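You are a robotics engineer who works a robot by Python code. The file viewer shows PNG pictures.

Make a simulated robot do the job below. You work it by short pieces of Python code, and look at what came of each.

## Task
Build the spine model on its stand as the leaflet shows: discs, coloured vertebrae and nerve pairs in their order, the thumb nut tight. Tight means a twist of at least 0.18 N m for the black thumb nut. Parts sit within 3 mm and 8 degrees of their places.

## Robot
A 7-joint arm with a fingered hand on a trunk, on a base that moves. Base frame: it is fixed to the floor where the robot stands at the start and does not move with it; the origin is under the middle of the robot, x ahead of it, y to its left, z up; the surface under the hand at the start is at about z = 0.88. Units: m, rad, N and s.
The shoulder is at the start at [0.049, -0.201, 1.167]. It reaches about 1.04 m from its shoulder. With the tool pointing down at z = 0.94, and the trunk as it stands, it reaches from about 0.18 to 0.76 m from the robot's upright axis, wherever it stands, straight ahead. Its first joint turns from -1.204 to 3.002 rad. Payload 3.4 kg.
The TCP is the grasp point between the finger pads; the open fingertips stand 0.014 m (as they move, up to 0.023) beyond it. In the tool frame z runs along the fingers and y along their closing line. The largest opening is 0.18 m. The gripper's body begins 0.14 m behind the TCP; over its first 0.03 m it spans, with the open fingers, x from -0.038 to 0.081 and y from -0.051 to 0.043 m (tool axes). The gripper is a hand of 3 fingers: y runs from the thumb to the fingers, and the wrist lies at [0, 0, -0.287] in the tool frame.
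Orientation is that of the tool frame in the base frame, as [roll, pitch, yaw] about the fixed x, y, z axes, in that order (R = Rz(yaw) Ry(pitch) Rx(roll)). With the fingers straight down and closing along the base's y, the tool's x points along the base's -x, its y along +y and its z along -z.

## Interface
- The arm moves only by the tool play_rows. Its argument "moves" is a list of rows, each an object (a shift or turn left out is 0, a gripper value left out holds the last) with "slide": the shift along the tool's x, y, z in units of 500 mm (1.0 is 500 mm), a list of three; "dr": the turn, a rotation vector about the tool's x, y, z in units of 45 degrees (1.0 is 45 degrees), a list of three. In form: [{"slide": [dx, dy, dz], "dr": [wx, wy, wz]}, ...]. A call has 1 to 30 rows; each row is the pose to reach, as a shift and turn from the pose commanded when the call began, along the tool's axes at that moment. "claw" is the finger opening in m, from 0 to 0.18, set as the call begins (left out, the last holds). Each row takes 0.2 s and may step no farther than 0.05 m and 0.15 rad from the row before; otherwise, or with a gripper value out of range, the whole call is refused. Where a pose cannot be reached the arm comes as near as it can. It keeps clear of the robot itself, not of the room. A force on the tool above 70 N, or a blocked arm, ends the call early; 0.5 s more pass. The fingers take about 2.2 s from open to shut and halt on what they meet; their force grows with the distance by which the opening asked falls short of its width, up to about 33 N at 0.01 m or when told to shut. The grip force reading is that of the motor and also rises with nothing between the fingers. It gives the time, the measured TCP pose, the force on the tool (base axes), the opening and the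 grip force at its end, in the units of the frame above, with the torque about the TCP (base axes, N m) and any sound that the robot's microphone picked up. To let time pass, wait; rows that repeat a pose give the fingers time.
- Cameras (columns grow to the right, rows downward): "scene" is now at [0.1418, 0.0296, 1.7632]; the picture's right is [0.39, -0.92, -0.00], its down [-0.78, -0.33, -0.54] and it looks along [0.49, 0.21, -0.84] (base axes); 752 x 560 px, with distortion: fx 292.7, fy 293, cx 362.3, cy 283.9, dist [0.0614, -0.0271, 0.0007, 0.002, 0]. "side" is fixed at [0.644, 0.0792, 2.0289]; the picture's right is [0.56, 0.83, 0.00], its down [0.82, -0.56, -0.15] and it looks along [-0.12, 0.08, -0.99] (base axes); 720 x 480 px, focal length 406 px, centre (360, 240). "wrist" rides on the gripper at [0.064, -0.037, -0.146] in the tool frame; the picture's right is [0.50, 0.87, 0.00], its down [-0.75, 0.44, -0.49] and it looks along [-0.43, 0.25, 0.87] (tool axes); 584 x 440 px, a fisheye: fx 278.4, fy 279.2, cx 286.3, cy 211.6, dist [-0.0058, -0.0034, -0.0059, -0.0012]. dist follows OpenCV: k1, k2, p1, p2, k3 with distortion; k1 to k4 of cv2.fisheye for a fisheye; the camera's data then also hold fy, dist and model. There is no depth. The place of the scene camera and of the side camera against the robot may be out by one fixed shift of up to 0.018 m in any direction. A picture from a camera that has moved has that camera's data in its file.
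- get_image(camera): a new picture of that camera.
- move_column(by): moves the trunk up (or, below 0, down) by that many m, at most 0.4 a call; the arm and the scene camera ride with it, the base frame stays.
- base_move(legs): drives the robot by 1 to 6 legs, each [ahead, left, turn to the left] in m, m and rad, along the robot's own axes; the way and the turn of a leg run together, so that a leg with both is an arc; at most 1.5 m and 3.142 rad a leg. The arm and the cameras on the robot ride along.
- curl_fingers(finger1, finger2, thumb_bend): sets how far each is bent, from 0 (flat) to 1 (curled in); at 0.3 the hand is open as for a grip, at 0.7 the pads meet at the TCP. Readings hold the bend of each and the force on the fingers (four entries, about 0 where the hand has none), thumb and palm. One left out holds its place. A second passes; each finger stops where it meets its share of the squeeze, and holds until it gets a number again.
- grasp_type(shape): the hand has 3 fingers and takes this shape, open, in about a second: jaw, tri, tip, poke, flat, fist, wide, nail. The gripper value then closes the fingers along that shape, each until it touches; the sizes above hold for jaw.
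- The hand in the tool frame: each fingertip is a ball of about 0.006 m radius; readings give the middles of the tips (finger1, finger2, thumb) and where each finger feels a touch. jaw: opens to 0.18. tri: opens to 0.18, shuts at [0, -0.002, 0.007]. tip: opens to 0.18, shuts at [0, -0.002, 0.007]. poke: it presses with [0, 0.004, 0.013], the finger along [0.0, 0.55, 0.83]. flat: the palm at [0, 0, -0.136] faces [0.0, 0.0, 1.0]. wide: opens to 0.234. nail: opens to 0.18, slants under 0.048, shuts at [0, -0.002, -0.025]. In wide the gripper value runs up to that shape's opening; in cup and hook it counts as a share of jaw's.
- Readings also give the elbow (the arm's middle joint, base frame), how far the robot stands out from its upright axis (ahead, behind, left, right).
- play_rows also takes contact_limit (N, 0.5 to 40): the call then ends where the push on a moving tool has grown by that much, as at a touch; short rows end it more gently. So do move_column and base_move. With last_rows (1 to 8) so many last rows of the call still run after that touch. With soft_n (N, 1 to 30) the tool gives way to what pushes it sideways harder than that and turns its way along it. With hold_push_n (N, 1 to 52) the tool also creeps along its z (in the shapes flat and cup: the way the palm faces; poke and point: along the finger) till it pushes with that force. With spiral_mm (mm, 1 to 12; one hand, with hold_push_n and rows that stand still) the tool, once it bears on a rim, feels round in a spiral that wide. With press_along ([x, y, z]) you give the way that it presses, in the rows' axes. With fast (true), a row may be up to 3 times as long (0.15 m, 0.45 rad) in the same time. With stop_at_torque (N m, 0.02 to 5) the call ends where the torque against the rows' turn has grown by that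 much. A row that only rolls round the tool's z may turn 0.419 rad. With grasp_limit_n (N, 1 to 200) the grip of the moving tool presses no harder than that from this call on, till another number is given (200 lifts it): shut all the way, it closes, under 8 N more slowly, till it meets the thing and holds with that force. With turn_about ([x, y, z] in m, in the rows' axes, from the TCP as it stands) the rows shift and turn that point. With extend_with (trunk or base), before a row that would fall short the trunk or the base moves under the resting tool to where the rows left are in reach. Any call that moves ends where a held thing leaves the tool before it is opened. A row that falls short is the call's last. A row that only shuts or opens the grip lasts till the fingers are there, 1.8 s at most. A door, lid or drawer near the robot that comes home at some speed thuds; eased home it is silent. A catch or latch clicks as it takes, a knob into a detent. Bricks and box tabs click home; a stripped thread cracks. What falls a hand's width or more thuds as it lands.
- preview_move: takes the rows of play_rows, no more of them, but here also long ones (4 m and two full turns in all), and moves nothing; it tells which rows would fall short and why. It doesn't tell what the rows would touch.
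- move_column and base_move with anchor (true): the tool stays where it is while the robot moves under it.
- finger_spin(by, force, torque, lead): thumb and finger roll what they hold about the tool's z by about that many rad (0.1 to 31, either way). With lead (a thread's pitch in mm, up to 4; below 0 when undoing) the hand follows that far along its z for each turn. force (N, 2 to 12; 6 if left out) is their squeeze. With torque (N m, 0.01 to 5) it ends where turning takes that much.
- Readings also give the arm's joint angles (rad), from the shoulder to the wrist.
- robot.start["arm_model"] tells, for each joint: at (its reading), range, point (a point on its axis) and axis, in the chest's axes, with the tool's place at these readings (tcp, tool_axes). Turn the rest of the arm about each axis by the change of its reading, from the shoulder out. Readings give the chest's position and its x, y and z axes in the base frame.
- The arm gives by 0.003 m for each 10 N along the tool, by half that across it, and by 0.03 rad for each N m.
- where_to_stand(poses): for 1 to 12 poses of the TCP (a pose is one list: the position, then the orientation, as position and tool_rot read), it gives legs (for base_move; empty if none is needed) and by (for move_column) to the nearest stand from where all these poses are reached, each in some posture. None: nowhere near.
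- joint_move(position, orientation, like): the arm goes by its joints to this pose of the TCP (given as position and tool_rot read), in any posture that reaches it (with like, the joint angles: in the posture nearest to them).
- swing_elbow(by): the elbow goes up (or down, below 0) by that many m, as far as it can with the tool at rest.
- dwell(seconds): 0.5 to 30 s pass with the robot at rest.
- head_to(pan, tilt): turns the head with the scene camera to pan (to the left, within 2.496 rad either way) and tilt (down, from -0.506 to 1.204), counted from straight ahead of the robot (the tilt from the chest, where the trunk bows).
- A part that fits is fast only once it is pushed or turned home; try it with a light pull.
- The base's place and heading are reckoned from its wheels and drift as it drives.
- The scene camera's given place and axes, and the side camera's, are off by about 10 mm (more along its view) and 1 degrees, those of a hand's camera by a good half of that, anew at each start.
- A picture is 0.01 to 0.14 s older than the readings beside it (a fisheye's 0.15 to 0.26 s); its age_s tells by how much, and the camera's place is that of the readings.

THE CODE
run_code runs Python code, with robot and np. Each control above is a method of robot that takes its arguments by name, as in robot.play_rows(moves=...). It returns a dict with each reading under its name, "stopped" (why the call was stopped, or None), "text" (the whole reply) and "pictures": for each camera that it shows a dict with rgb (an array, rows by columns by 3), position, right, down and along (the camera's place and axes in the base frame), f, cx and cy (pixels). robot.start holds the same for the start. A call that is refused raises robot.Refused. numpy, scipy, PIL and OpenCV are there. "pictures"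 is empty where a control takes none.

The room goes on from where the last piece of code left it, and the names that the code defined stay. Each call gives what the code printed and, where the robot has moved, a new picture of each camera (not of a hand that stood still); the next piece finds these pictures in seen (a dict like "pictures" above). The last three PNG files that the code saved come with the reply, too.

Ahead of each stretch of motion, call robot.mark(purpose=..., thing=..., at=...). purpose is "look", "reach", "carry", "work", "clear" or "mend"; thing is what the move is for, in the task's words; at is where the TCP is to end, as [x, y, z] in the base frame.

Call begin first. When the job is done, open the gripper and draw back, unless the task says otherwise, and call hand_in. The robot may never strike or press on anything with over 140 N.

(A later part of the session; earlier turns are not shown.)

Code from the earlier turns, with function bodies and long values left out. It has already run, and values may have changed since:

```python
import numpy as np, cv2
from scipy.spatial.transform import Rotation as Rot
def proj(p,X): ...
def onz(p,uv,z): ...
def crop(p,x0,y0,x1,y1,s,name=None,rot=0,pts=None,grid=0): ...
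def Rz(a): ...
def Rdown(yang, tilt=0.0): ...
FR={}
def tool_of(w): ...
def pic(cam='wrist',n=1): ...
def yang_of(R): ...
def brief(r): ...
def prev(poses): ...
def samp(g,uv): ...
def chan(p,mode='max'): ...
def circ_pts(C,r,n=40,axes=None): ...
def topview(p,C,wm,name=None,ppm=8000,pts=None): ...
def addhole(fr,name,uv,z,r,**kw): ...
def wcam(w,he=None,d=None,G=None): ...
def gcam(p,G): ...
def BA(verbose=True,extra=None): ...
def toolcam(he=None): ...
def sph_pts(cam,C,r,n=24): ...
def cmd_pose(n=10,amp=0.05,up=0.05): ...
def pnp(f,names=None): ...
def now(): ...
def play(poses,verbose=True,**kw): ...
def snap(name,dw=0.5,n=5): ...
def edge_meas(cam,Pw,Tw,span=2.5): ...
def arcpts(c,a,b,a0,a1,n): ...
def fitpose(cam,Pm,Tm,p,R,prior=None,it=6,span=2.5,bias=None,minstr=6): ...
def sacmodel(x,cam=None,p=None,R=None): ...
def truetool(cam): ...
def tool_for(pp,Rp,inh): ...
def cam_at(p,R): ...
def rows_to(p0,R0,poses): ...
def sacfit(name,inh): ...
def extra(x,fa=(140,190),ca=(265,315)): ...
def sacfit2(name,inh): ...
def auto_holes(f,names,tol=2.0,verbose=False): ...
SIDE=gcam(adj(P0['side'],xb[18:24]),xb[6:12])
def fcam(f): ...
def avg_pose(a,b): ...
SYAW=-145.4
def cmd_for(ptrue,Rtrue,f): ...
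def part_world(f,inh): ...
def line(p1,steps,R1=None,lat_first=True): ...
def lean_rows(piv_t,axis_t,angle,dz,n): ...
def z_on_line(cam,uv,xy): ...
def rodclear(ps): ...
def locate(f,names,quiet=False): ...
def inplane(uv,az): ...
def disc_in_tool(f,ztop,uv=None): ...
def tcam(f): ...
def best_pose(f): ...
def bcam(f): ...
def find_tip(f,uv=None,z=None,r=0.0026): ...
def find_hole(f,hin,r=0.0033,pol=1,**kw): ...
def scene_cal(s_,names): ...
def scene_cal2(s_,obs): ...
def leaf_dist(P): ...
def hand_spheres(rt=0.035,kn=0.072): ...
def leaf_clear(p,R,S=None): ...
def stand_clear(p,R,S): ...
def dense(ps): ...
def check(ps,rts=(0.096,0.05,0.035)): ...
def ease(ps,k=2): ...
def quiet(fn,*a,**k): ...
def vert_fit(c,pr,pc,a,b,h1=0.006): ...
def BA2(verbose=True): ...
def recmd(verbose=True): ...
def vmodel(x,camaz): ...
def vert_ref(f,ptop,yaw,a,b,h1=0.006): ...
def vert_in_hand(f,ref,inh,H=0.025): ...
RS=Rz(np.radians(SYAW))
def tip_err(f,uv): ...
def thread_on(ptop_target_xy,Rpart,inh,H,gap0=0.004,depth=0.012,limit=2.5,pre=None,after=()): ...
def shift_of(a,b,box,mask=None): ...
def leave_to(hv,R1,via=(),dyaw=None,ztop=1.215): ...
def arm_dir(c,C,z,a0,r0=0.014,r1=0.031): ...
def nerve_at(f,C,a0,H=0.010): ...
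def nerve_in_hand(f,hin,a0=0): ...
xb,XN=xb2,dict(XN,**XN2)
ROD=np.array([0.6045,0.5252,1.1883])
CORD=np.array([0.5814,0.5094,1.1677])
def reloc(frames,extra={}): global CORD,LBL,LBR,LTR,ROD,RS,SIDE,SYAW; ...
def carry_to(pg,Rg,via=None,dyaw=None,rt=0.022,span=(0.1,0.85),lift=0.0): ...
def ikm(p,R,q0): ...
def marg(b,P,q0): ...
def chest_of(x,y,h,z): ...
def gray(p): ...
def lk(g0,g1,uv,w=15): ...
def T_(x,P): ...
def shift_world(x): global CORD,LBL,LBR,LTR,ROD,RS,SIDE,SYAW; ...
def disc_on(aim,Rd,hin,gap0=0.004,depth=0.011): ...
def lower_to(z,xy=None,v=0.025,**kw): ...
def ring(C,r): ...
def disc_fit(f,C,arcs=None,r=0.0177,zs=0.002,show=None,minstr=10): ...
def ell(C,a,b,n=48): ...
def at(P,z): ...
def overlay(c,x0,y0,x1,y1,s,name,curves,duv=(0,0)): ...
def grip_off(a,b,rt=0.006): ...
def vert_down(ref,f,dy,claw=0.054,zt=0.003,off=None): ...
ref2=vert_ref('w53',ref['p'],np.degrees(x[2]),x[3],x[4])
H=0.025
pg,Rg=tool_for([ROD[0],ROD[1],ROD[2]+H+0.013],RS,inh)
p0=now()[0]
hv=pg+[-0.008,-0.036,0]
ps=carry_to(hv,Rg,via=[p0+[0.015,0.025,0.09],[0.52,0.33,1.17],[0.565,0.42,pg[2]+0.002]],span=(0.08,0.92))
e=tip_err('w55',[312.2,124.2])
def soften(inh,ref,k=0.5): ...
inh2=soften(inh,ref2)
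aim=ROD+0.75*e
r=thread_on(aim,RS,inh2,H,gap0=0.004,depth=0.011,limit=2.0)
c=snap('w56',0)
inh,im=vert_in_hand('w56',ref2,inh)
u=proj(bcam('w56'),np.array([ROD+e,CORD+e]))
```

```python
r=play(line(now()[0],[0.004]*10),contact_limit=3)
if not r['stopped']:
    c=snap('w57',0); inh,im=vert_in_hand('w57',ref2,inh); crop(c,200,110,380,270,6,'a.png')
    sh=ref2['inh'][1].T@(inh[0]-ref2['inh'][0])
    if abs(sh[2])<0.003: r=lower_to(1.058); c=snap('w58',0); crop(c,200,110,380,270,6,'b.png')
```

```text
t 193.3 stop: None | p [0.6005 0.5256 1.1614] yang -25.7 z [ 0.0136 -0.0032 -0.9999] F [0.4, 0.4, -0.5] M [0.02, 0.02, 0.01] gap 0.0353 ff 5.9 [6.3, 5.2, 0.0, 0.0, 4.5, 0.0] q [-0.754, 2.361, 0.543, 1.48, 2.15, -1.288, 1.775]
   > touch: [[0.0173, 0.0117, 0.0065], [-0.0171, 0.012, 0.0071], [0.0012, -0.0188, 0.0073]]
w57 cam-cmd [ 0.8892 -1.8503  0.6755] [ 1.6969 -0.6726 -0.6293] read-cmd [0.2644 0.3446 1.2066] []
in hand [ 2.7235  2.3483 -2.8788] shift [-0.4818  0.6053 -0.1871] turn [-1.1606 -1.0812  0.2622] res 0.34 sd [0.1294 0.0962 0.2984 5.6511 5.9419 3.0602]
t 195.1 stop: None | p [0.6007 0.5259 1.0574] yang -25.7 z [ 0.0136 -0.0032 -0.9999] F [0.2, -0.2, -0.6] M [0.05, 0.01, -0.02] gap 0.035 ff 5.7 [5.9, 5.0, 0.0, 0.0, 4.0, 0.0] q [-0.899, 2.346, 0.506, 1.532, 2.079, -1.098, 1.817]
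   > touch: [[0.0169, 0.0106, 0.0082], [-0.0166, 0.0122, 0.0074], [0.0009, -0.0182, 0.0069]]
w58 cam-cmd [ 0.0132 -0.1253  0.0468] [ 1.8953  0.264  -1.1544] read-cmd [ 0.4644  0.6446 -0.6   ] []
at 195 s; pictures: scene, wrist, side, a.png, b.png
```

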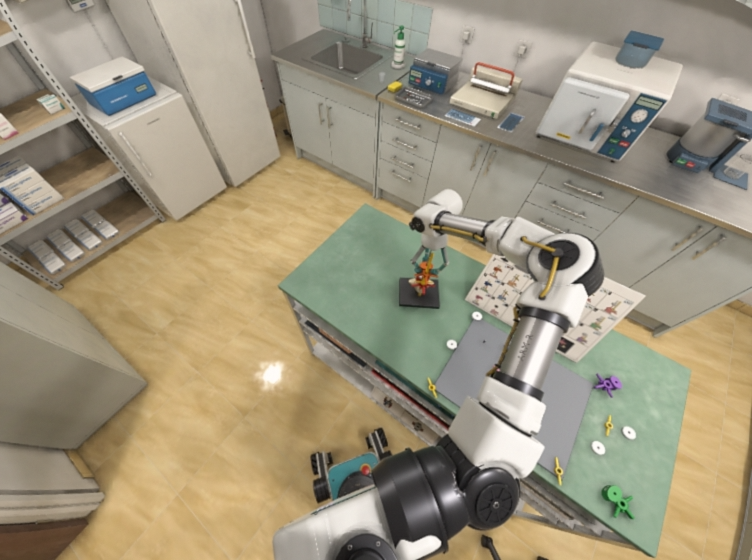

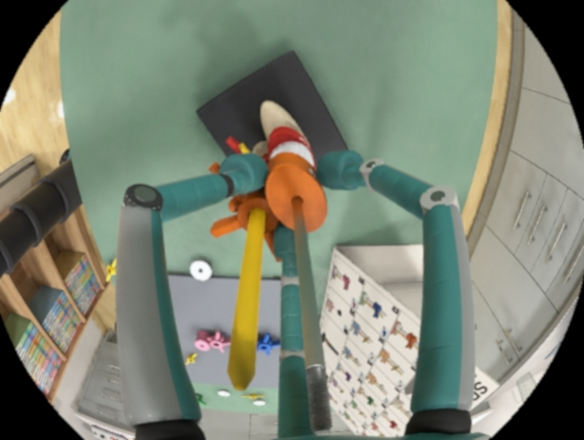

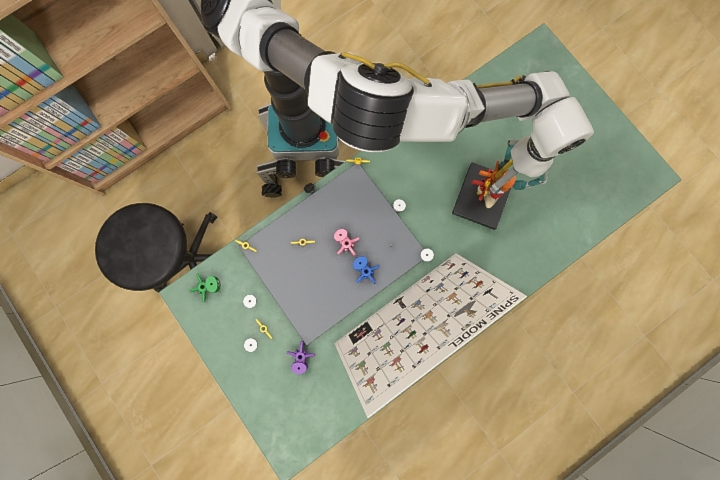

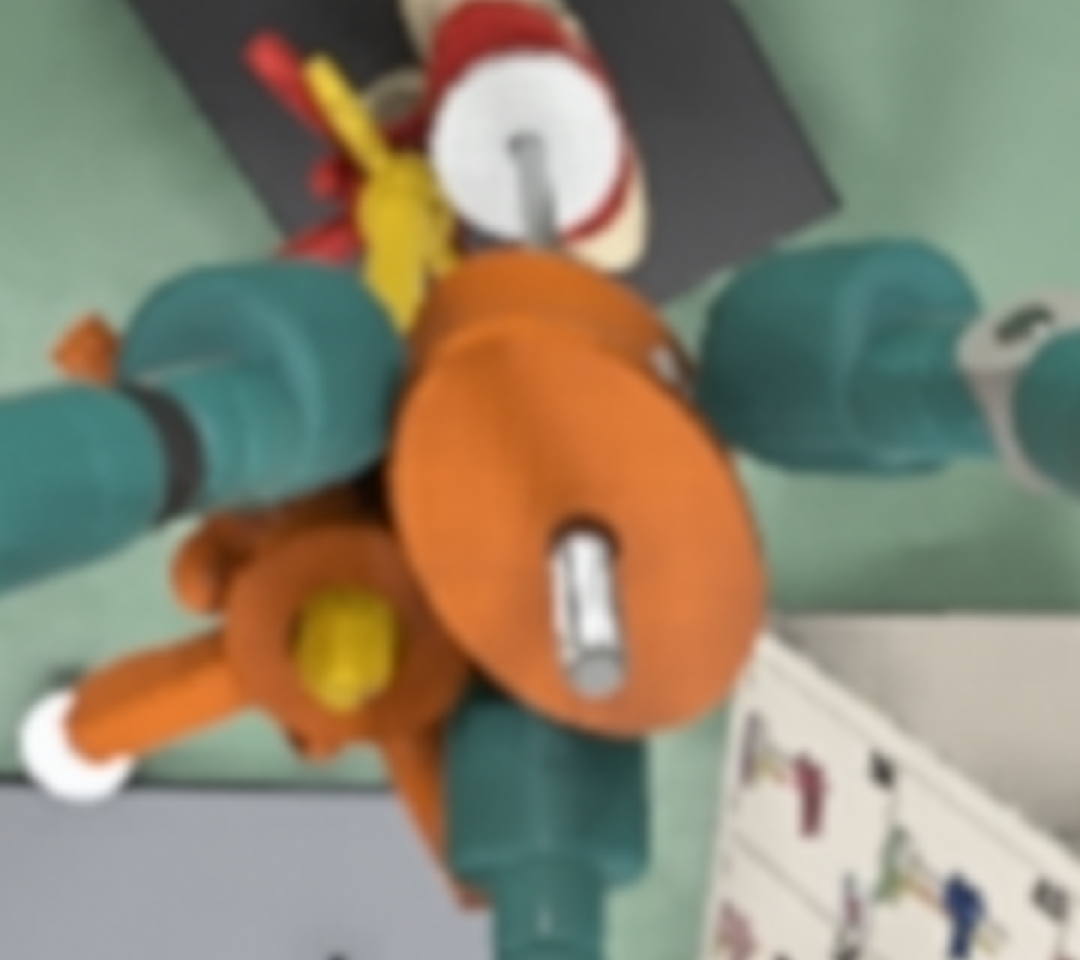

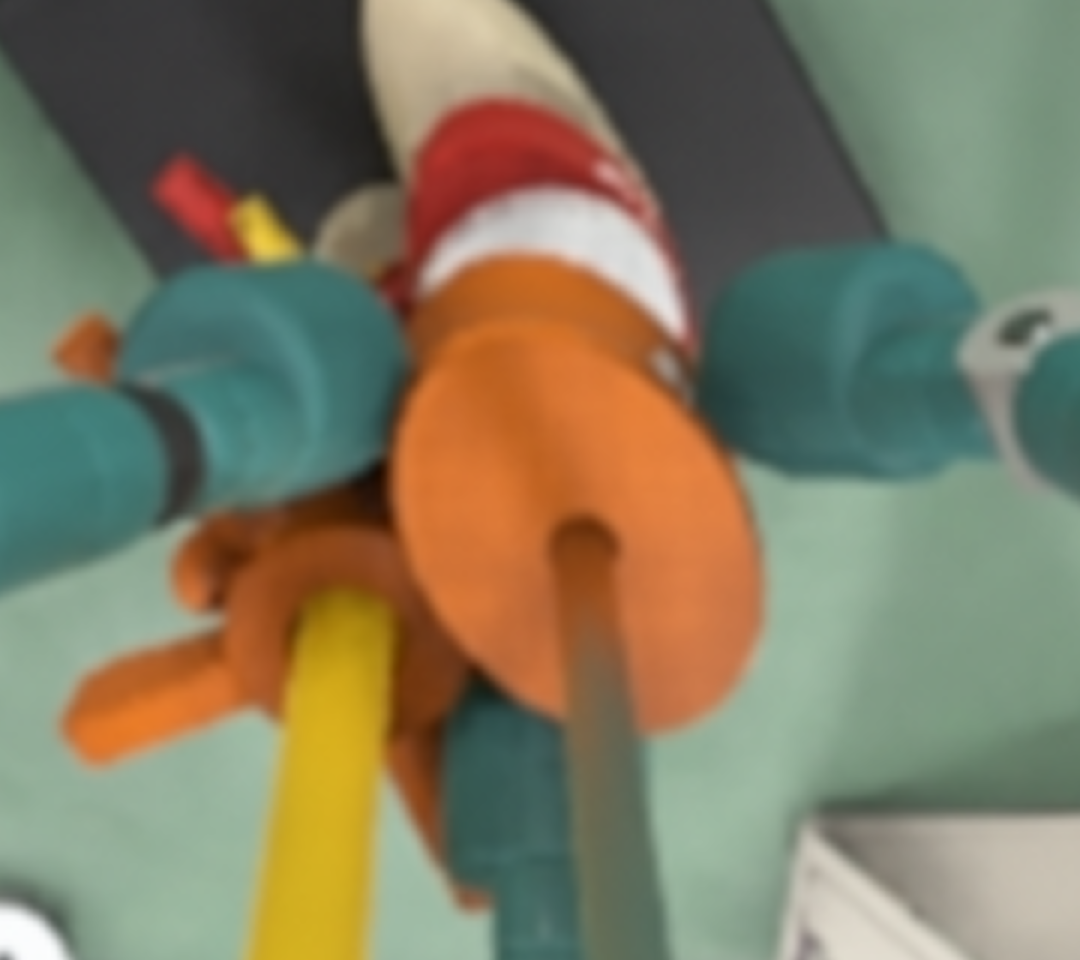

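```python
robot.mark(purpose='clear',thing='orange vertebra',at=list(map(float,now()[0])))
r=play([now()]*3,claw=0.052)
c=snap('w59',0)
cb=bcam('w59')
z1,d1=None,None
ref3=vert_ref('w59',np.array([ROD[0],ROD[1],1.0245]),SYAW,0.0162,0.0242); print((ref3['p']-ROD)*1e3)
overlay(c,220,110,340,220,9,'a.png',[(ref3['p']+ref3['P']@Rz(ref3['x'][2]).T,'blue')])
```

```text
t 196.6 stop: None | p [0.6006 0.5259 1.0577] yang -25.7 z [ 0.0136 -0.0032 -0.9999] F [-0.3, -0.1, 0.3] M [0.02, 0.05, -0.04] gap 0.0523 ff 0.0 [0.0, 0.1, 0.0, 0.1, 0.1, 0.0] q [-0.899, 2.346, 0.506, 1.532, 2.079, -1.098, 1.817]
   > mean force: [0.13, -0.2, -0.32]
w59 cam-cmd [ 0.0005 -0.0772  0.3216] [ 2.2266  0.3275 -1.1998] read-cmd [ 0.3644  0.6446 -0.3   ] ['mean force: [0.13, -0.2, -0.32]']
ref [0.6042 0.5257 1.0245] yaw -146.2 a b ro h1 [16.7926 24.3738 14.0817  6.6534] res 0.16 65
[   1.394     0.9726 -163.3929]
at 197 s; pictures: scene, wrist, side, a.png
```

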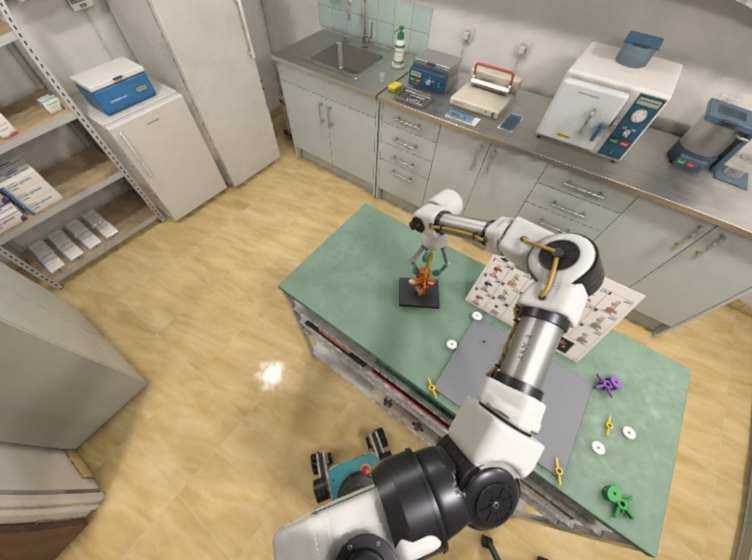

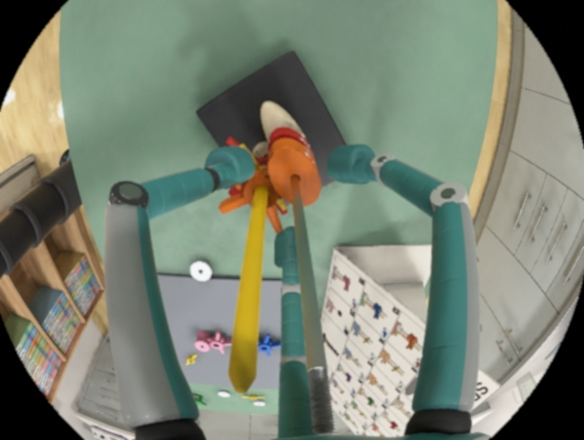

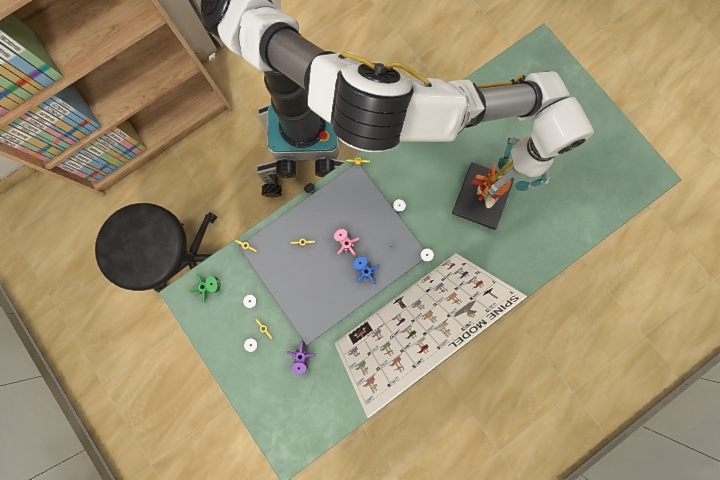

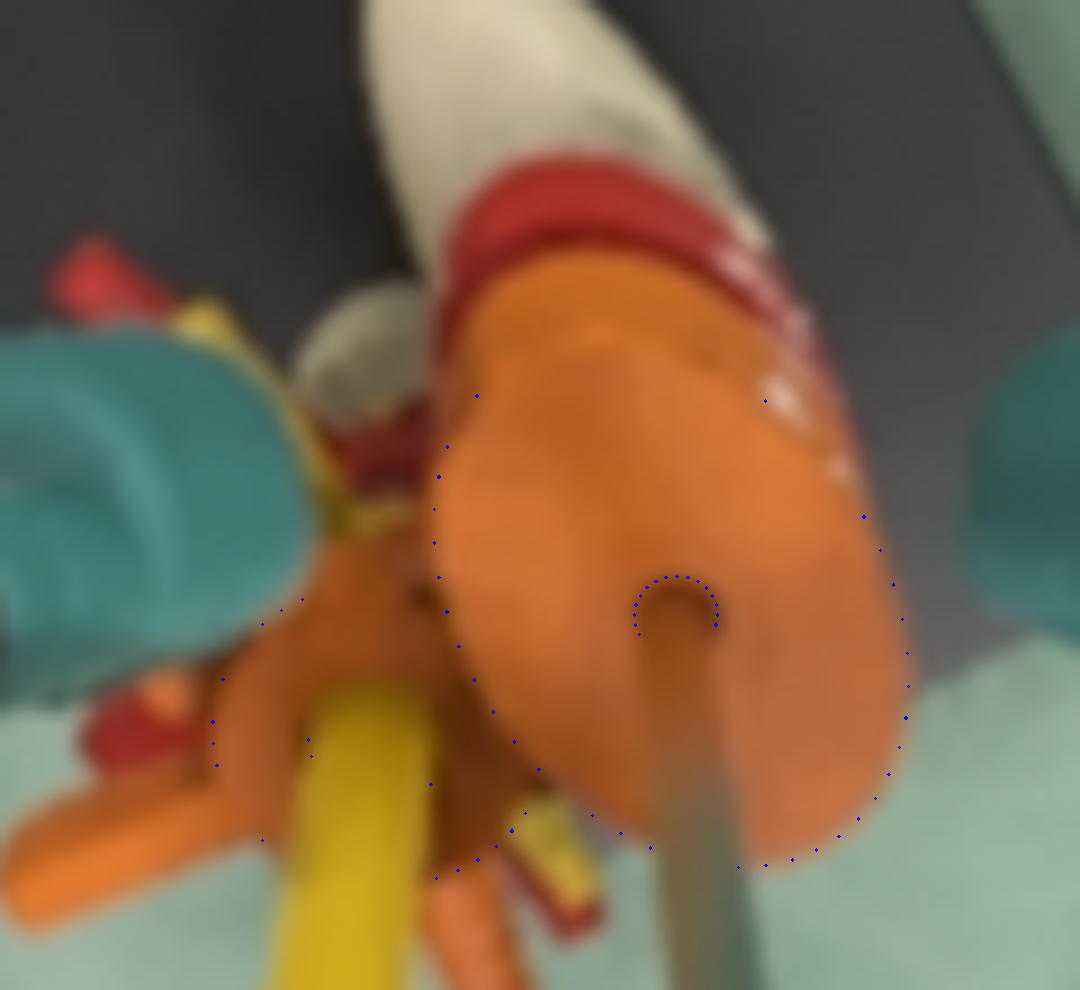

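```python
sd=pic('side',6); S2=dict(SIDE); S2['rgb']=sd['rgb']
for k,P,a0 in (('nB',XN['nB'],58),('nC',XN['nC'],8),('nD',np.array([0.333,-0.126,0.895]),85),('nE',XN['nE'],55)):
    try: print(k,P,proj(S2,P),arm_dir(S2,P,P[2]-0.004,a0))
    except Exception as e_: print(k,e_)
crop(S2,230,150,380,260,8,'a.png',pts=proj(S2,np.array([XN['nB'],XN['nE'],[0.333,-0.126,0.895]])))
C=XN['nB'].copy(); C[2]=0.8975
hv=np.array([C[0],C[1],0.944]); R1=Rdown(-32)
ps=leave_to(hv,R1,via=[[0.47,0.13,1.08]]); t=prev(ps); print(len(ps),t.split('\n')[0]); check(ps,(0.033,))
```

```text
nB [0.4174 0.0189 0.8944] [[302.0181 241.1418]] (np.float64(59.144456035997), np.float64(-0.0013189999367559462), 15)
nC [ 0.5575 -0.1999  0.8885] [[262.7401 327.6471]] (np.float64(7.3907452881142195), np.float64(-0.0006034006363977102), 15)
nD too many indices for array: array is 1-dimensional, but 2 were indexed
nE [0.3061 0.2809 0.8862] [[357.5737 160.3662]] (np.float64(53.113932058947114), np.float64(0.0013798338282701092), 16)
22 every row is in reach
 r 0.033 stand 0.006 leaf 0.1937
at 197 s; pictures: scene, wrist, side, a.png
```

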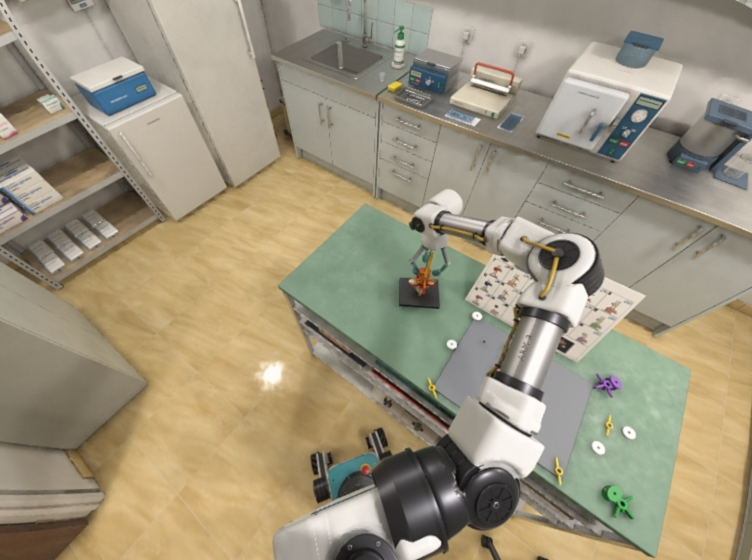

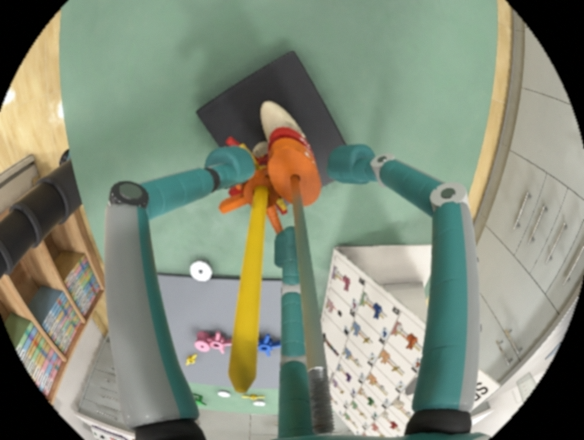

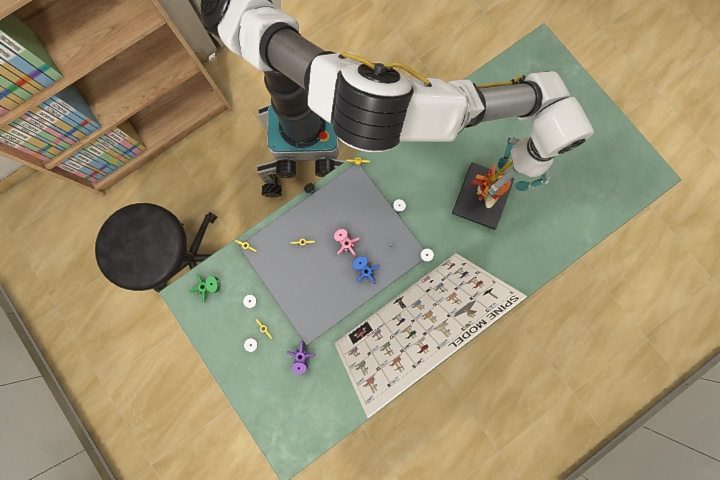

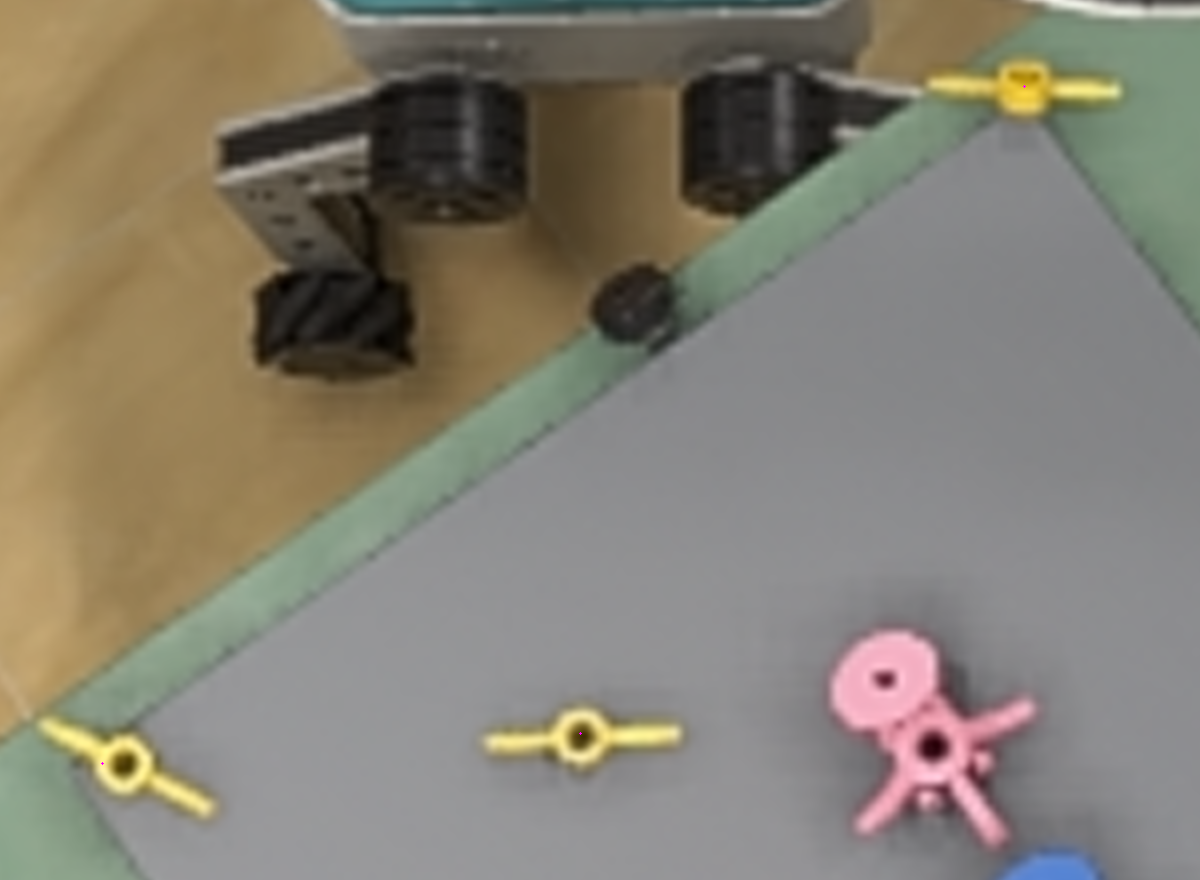

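```python
XN['nD']=onz(S2,[245.1,245.0],0.8975); print(XN['nD'],arm_dir(S2,XN['nD'],0.8925,28))
C=onz(S2,[302.2,241.5],0.8975); print(C); C=(C+[XN['nB'][0],XN['nB'][1],0.8975])/2
hv=np.array([C[0],C[1],0.94]); R1=Rdown(-31)
ps=leave_to(hv,R1,via=[[0.465,0.12,1.075]]); t=prev(ps); assert 'every row' in t
robot.mark(purpose='reach',thing='nerve pair',at=[float(C[0]),float(C[1]),0.902])
r=play(ps,claw=0.042)
c=snap('w60',0.7)
Ch,a,rel,da=nerve_at('w60',C,59)
crop(c,220,110,360,230,7,'a.png',pts=proj(c,ring(Ch,0.0058)))
```

```text
[ 0.3382 -0.1192  0.8975] (np.float64(29.02956791830878), np.float64(-0.00028385376485375556), 16)
[0.4191 0.0189 0.8975]
t 202.4 stop: None | p [0.4188 0.0191 0.9403] yang -30.8 z [ 0.0015  0.0037 -1.    ] F [0.0, 0.2, -0.3] M [0.0, -0.02, 0.0] gap 0.0426 ff 0.1 [0.1, 0.1, 0.1, 0.0, 0.0, 0.1] q [0.681, 2.325, -1.705, 2.424, 1.311, -0.593, 1.735]
w60 cam-cmd [ 0.4808 -0.4143  0.1627] [ 1.815  -3.2173  3.9966] read-cmd [0.6433 0.3983 0.4   ] ['mean force: [-0.02, 0.53, -0.02]']
nerve [0.4199 0.0202 0.8975] r 5.42 e 0.07 arms 58.9 off 0.06 n 16 rel [  1.2108   1.7555 -42.6627] arms-tool x -0.4
at 203 s; pictures: scene, wrist, side, a.png
```

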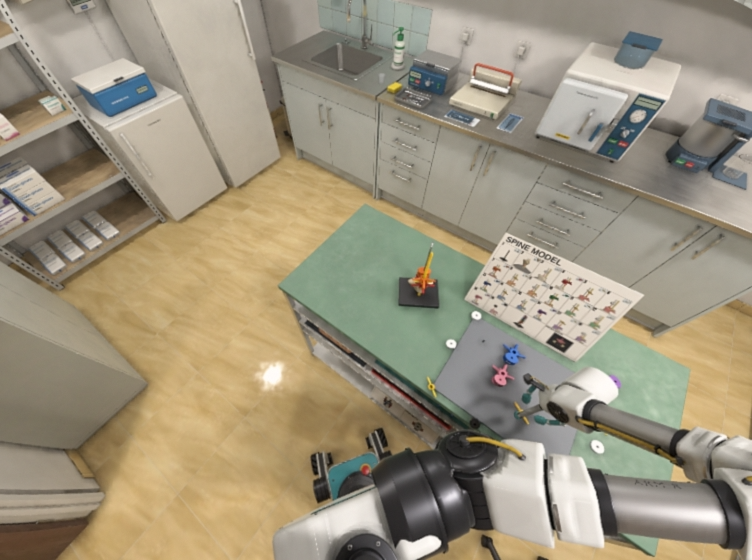

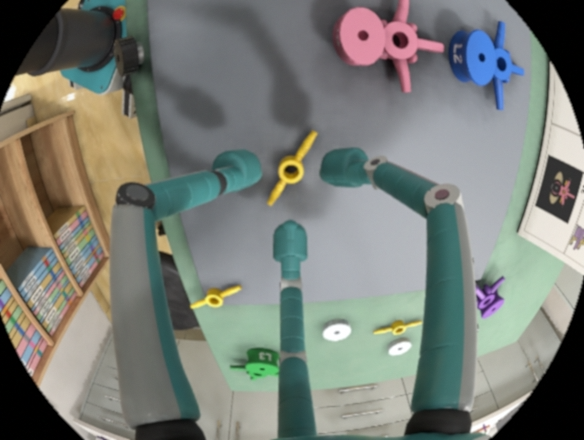

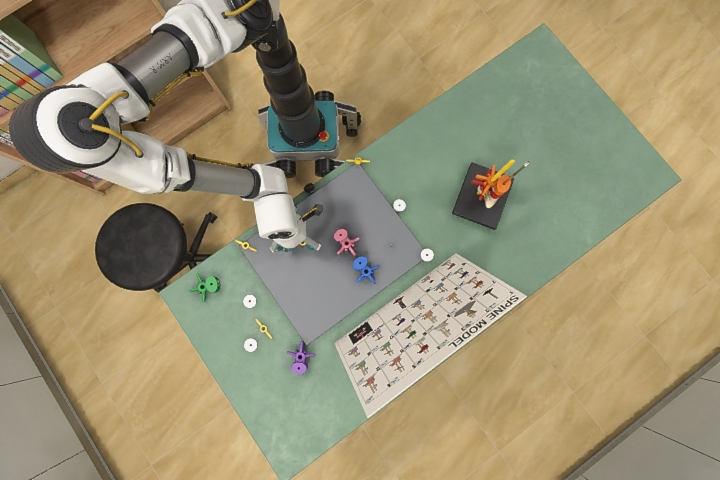

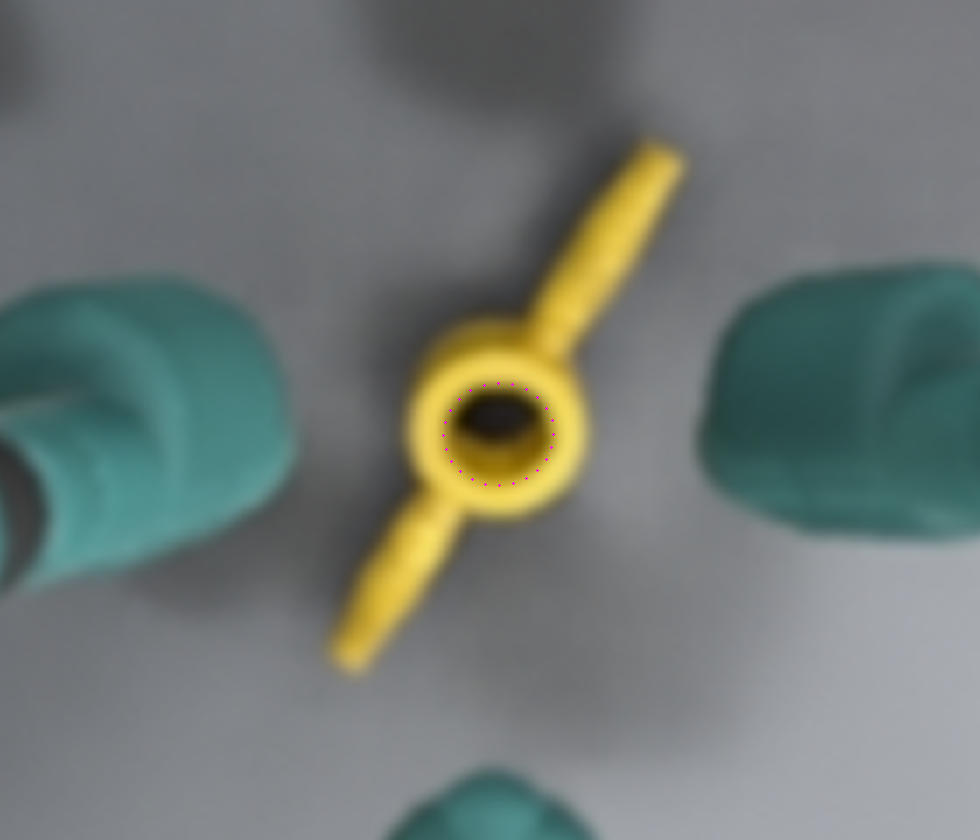

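```python
nerve_at('w35',np.array([0.5613,0.0363,0.8975]),yang_of(tool_of(FR['w35']['pics']['wrist'])[1])+90); nerve_in_hand('w37',np.array([0,0,0.005]))
print(FR['w37']['r']['fingertips'],FR['w37']['r']['finger_gap'],FR['w35']['r']['finger_gap'])
g=now()[0]+np.r_[rel[:2]*0.9,0]; R1=Rdown(yang_of(now()[1])+da)
r=play(line(g,[0.012,0.012,0.007,0.003],R1),claw=0.036,verbose=False)
r=play(line(g,[0.0012]*6),contact_limit=2)
c=snap('w61',0)
Ch,a,rel,da=nerve_at('w61',Ch,a)
crop(c,220,130,360,250,7,'a.png',pts=proj(c,ring(Ch,0.0058)))
```

```text
nerve [0.5635 0.0377 0.8975] r 5.47 e 0.07 arms 150.9 off 0.12 n 16 rel [ 1.6041  0.3513 -6.3655] arms-tool x 0.4
nerve in tool [-0.2261 -1.4664  5.    ] r 5.56 e 0.06 arms -1.4 mid off [-0.     -0.4514]
[[0.0098, 0.0072, 0.0078], [-0.0126, 0.0071, 0.0066], [0.0, -0.0138, 0.0073]] 0.0155 0.0358
t 205.8 stop: stopped in row 5: the force on the tool changed by as much as was asked; the commanded pose now lies on the row's line, as far along as the tool got | p [0.4191 0.0199 0.9036] yang -31.3 z [-0.0021 -0.0023 -1.    ] F [0.4, 1.0, -0.1] M [0.01, 0.02, 0.01] gap 0.0354 ff 0.0 [0.1, 0.0, 0.0, 0.0, 0.0, 0.0] q [0.707, 2.229, -1.798, 2.374, 1.175, -0.567, 1.845]
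   > stopped in row 5: the force on the tool changed by as much as was asked; the commanded pose now lies on the row's line, as far along as the tool got
   cmd now [0.4188 0.0205 0.9031] moved by [-0.537   0.0669  4.3338] [-0.044   0.083  -0.2934] fit 0.93
w61 cam-cmd [-0.6941 -0.8494  0.6934] [-4.2604  3.2055  2.9607] read-cmd [ 0.2905 -0.6486  0.4662] []
nerve [0.4189 0.0196 0.8975] r 5.50 e 0.05 arms 59.0 off 0.10 n 16 rel [ 0.7962 -0.136  -6.3271] arms-tool x 0.2
at 206 s; pictures: scene, wrist, side, a.png
```

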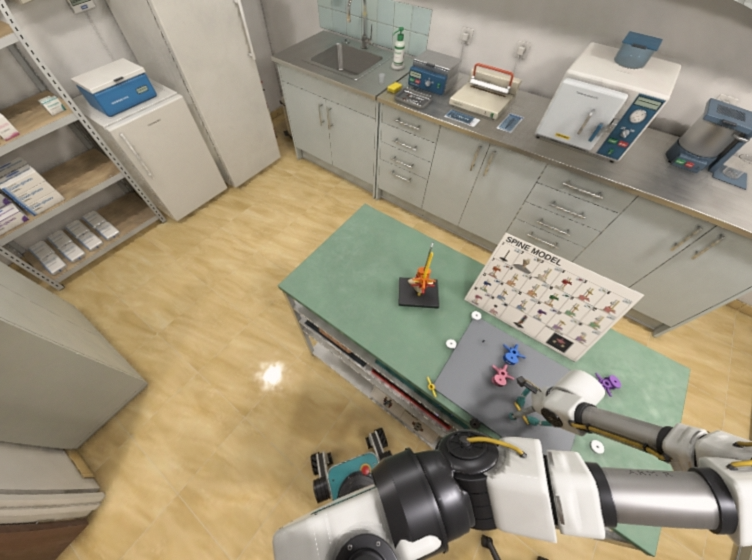

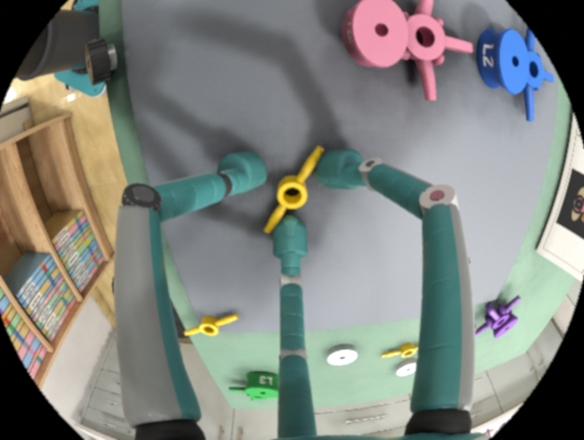

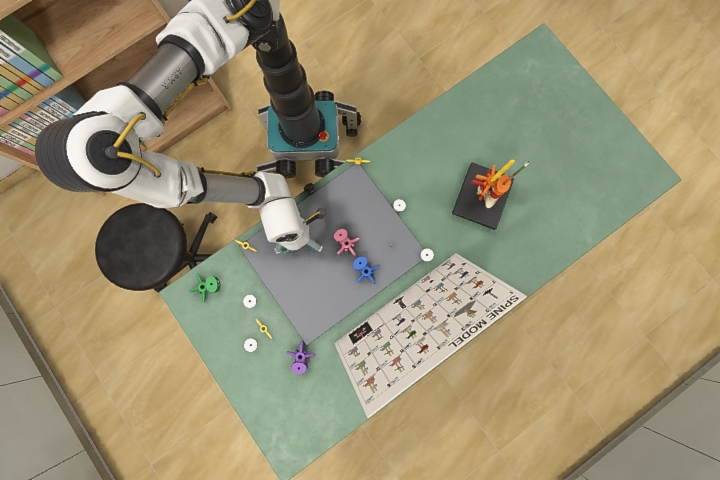

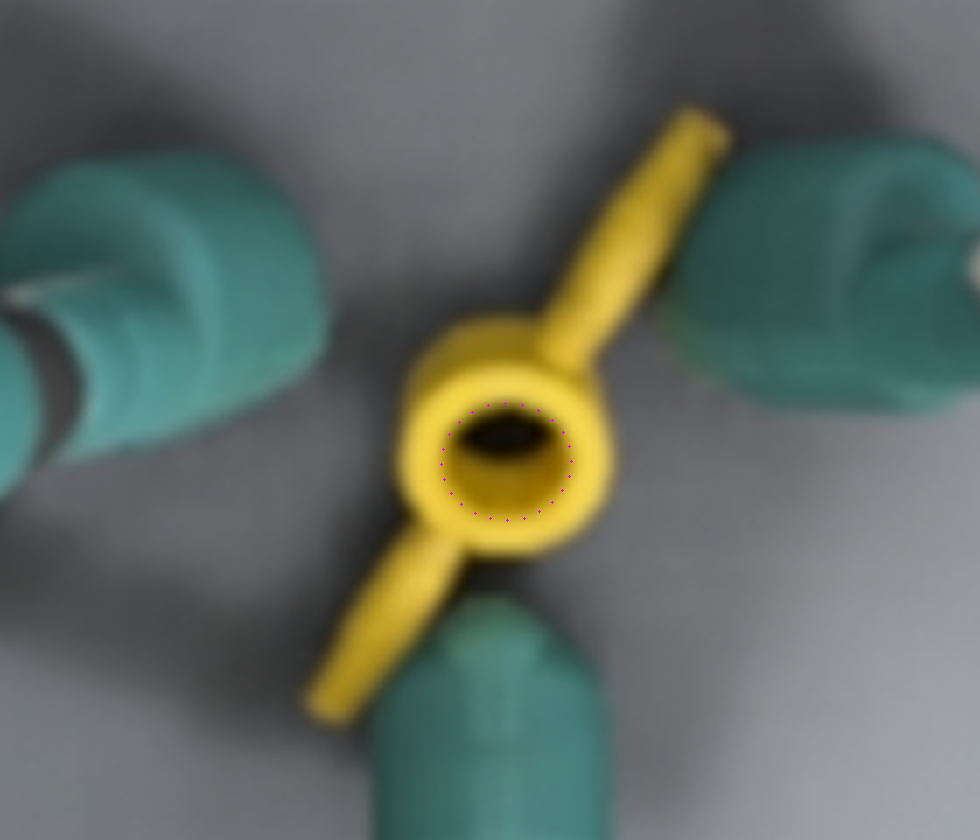

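```python
p0,R0=now(); pz=p0+[0,0,-0.0008]
r=play([(pz,R0)]*4,claw=0,grasp_limit_n=4)
if r['finger_force']<3: r=play([now()]*3)
robot.mark(purpose='carry',thing='nerve pair',at=[float(CORD[0]),float(CORD[1]),1.058])
r=play(line(now()[0],[-0.004,-0.008,-0.012]))
c=snap('w62',0)
hn,aa=nerve_in_hand('w62',np.array([0,-0.001,0.005]))
crop(c,220,130,360,250,7,'a.png',pts=proj(tcam('w62'),ring(hn,0.0056)))
```

```text
t 207.7 stop: None | p [0.4186 0.0213 0.9031] yang -31.3 z [ 0.0021  0.0023 -1.    ] F [1.7, 0.3, 3.3] M [-0.01, -0.05, 0.0] gap 0.0141 ff 4.1 [7.0, 3.8, 0.0, 0.1, 4.0, 0.0] q [0.712, 2.232, -1.808, 2.377, 1.157, -0.56, 1.855]
   > mean force: [2.43, 1.06, 4.85]
   > touch: [[0.0088, 0.0049, 0.0107], [-0.006, 0.0033, 0.0067], [0.0002, -0.0097, 0.0062]]
t 208.8 stop: None | p [0.42   0.0202 0.9259] yang -31.3 z [-0.0031  0.0019 -1.    ] F [-0.4, 0.4, 0.1] M [0.0, 0.0, 0.01] gap 0.0137 ff 4.2 [4.6, 3.7, 0.0, 0.0, 4.4, 0.1] q [0.675, 2.285, -1.73, 2.403, 1.262, -0.576, 1.785]
   > touch: [[0.0069, 0.0044, 0.0077], [-0.0077, 0.0043, 0.0085], [0.0001, -0.0112, 0.0069]]
w62 cam-cmd [ 2.2803 -2.6783  0.4987] [-0.3672  1.0175  2.3575] read-cmd [ 1.1905 -0.3486 -0.4338] []
nerve in tool [ 0.8921 -2.223   5.    ] r 5.57 e 0.04 arms 1.0 mid off [ 0.     -0.2709]
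at 209 s; pictures: scene, wrist, side, a.png
```

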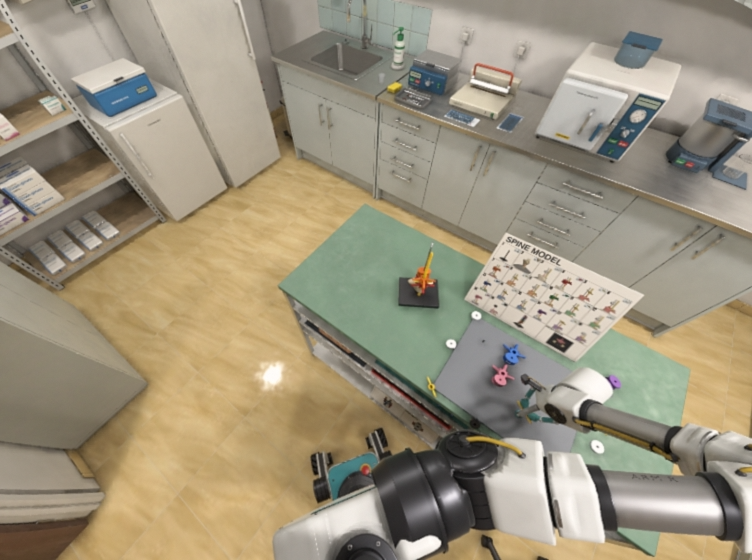

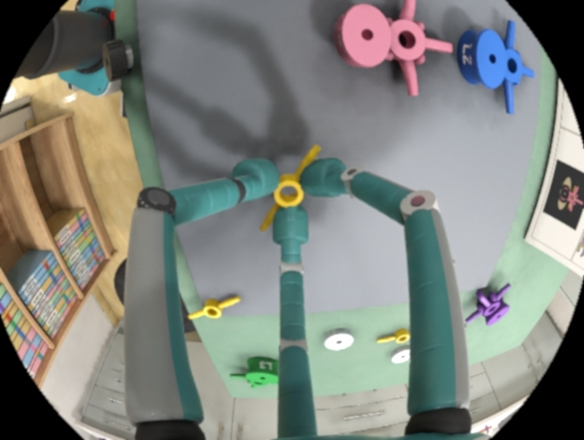

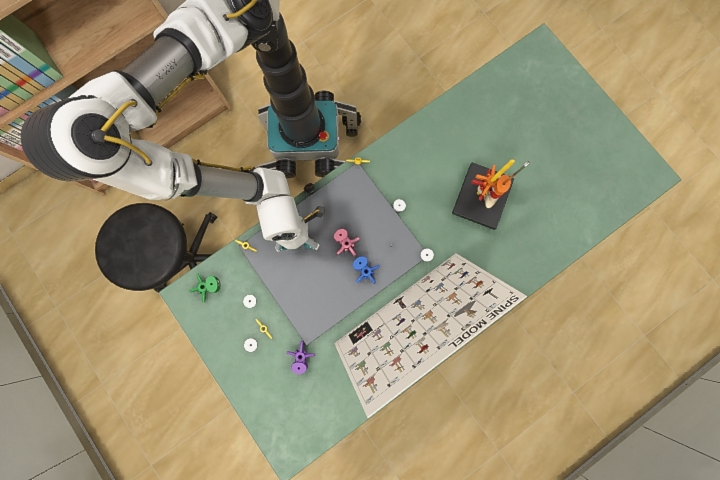

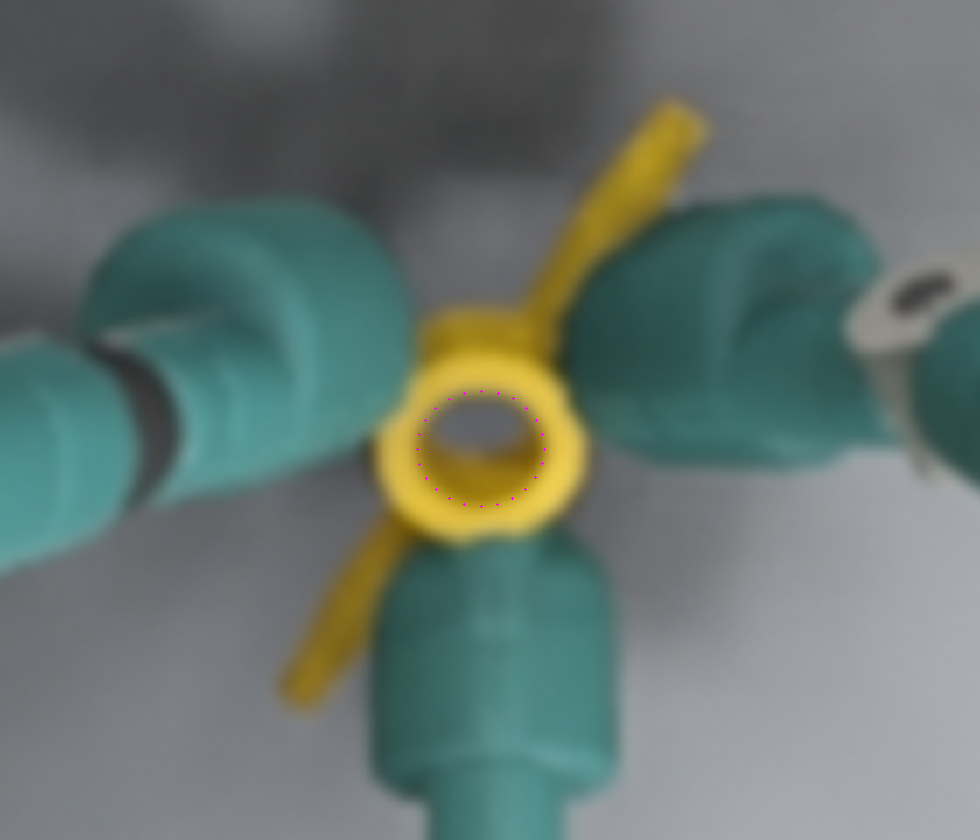

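```python
hn,aa=nerve_in_hand('w62',np.array([0,-0.001,0.0057]))
Rn=Rdown(SYAW+180+aa); pg=CORD+[0,0,0.058]-Rn@hn; p0=now()[0]
ps=carry_to(pg,Rn,via=[p0+[0.02,0.03,0.06],[0.50,0.22,1.14],[0.555,0.41,pg[2]+0.002]],rt=0.015)
r=play(ps)
c=snap('w63',0.8)
hn,aa=nerve_in_hand('w63',hn)
u=proj(bcam('w63'),np.array([ROD,CORD])); print(u)
crop(c,240,120,350,230,9,'a.png',pts=u)
```

```text
nerve in tool [ 0.6043 -2.0418  5.7   ] r 5.59 e 0.04 arms 1.0 mid off [ 0.     -0.2793]
17 every row is in reach
 r 0.015 stand 0.033 leaf 0.2357
t 213.6 stop: None | p [0.5813 0.5109 1.2299] yang 35.4 z [-0.0001 -0.0026 -1.    ] F [0.2, 0.3, -0.2] M [0.0, 0.02, 0.0] gap 0.0141 ff 3.8 [4.3, 4.2, 0.0, 0.0, 4.6, 0.0] q [-0.644, 2.328, 0.6, 1.499, 2.162, -1.442, 0.733]
   > touch: [[0.0069, 0.0048, 0.0083], [-0.0083, 0.0041, 0.0076], [0.0004, -0.0116, 0.0065]]
w63 cam-cmd [ 0.3842 -0.5364 -1.0581] [-3.3337 -0.4599 -2.2002] read-cmd [-0.329   1.1681 -1.0929] ['mean force: [-0.14, 0.13, 0.21]']
nerve in tool [ 0.3076 -2.1239  5.7   ] r 5.71 e 0.07 arms -1.3 mid off [ 0.     -2.0865]
[[318.9934 189.2049]
 [287.3062 162.165 ]]
at 214 s; pictures: scene, wrist, side, a.png
```

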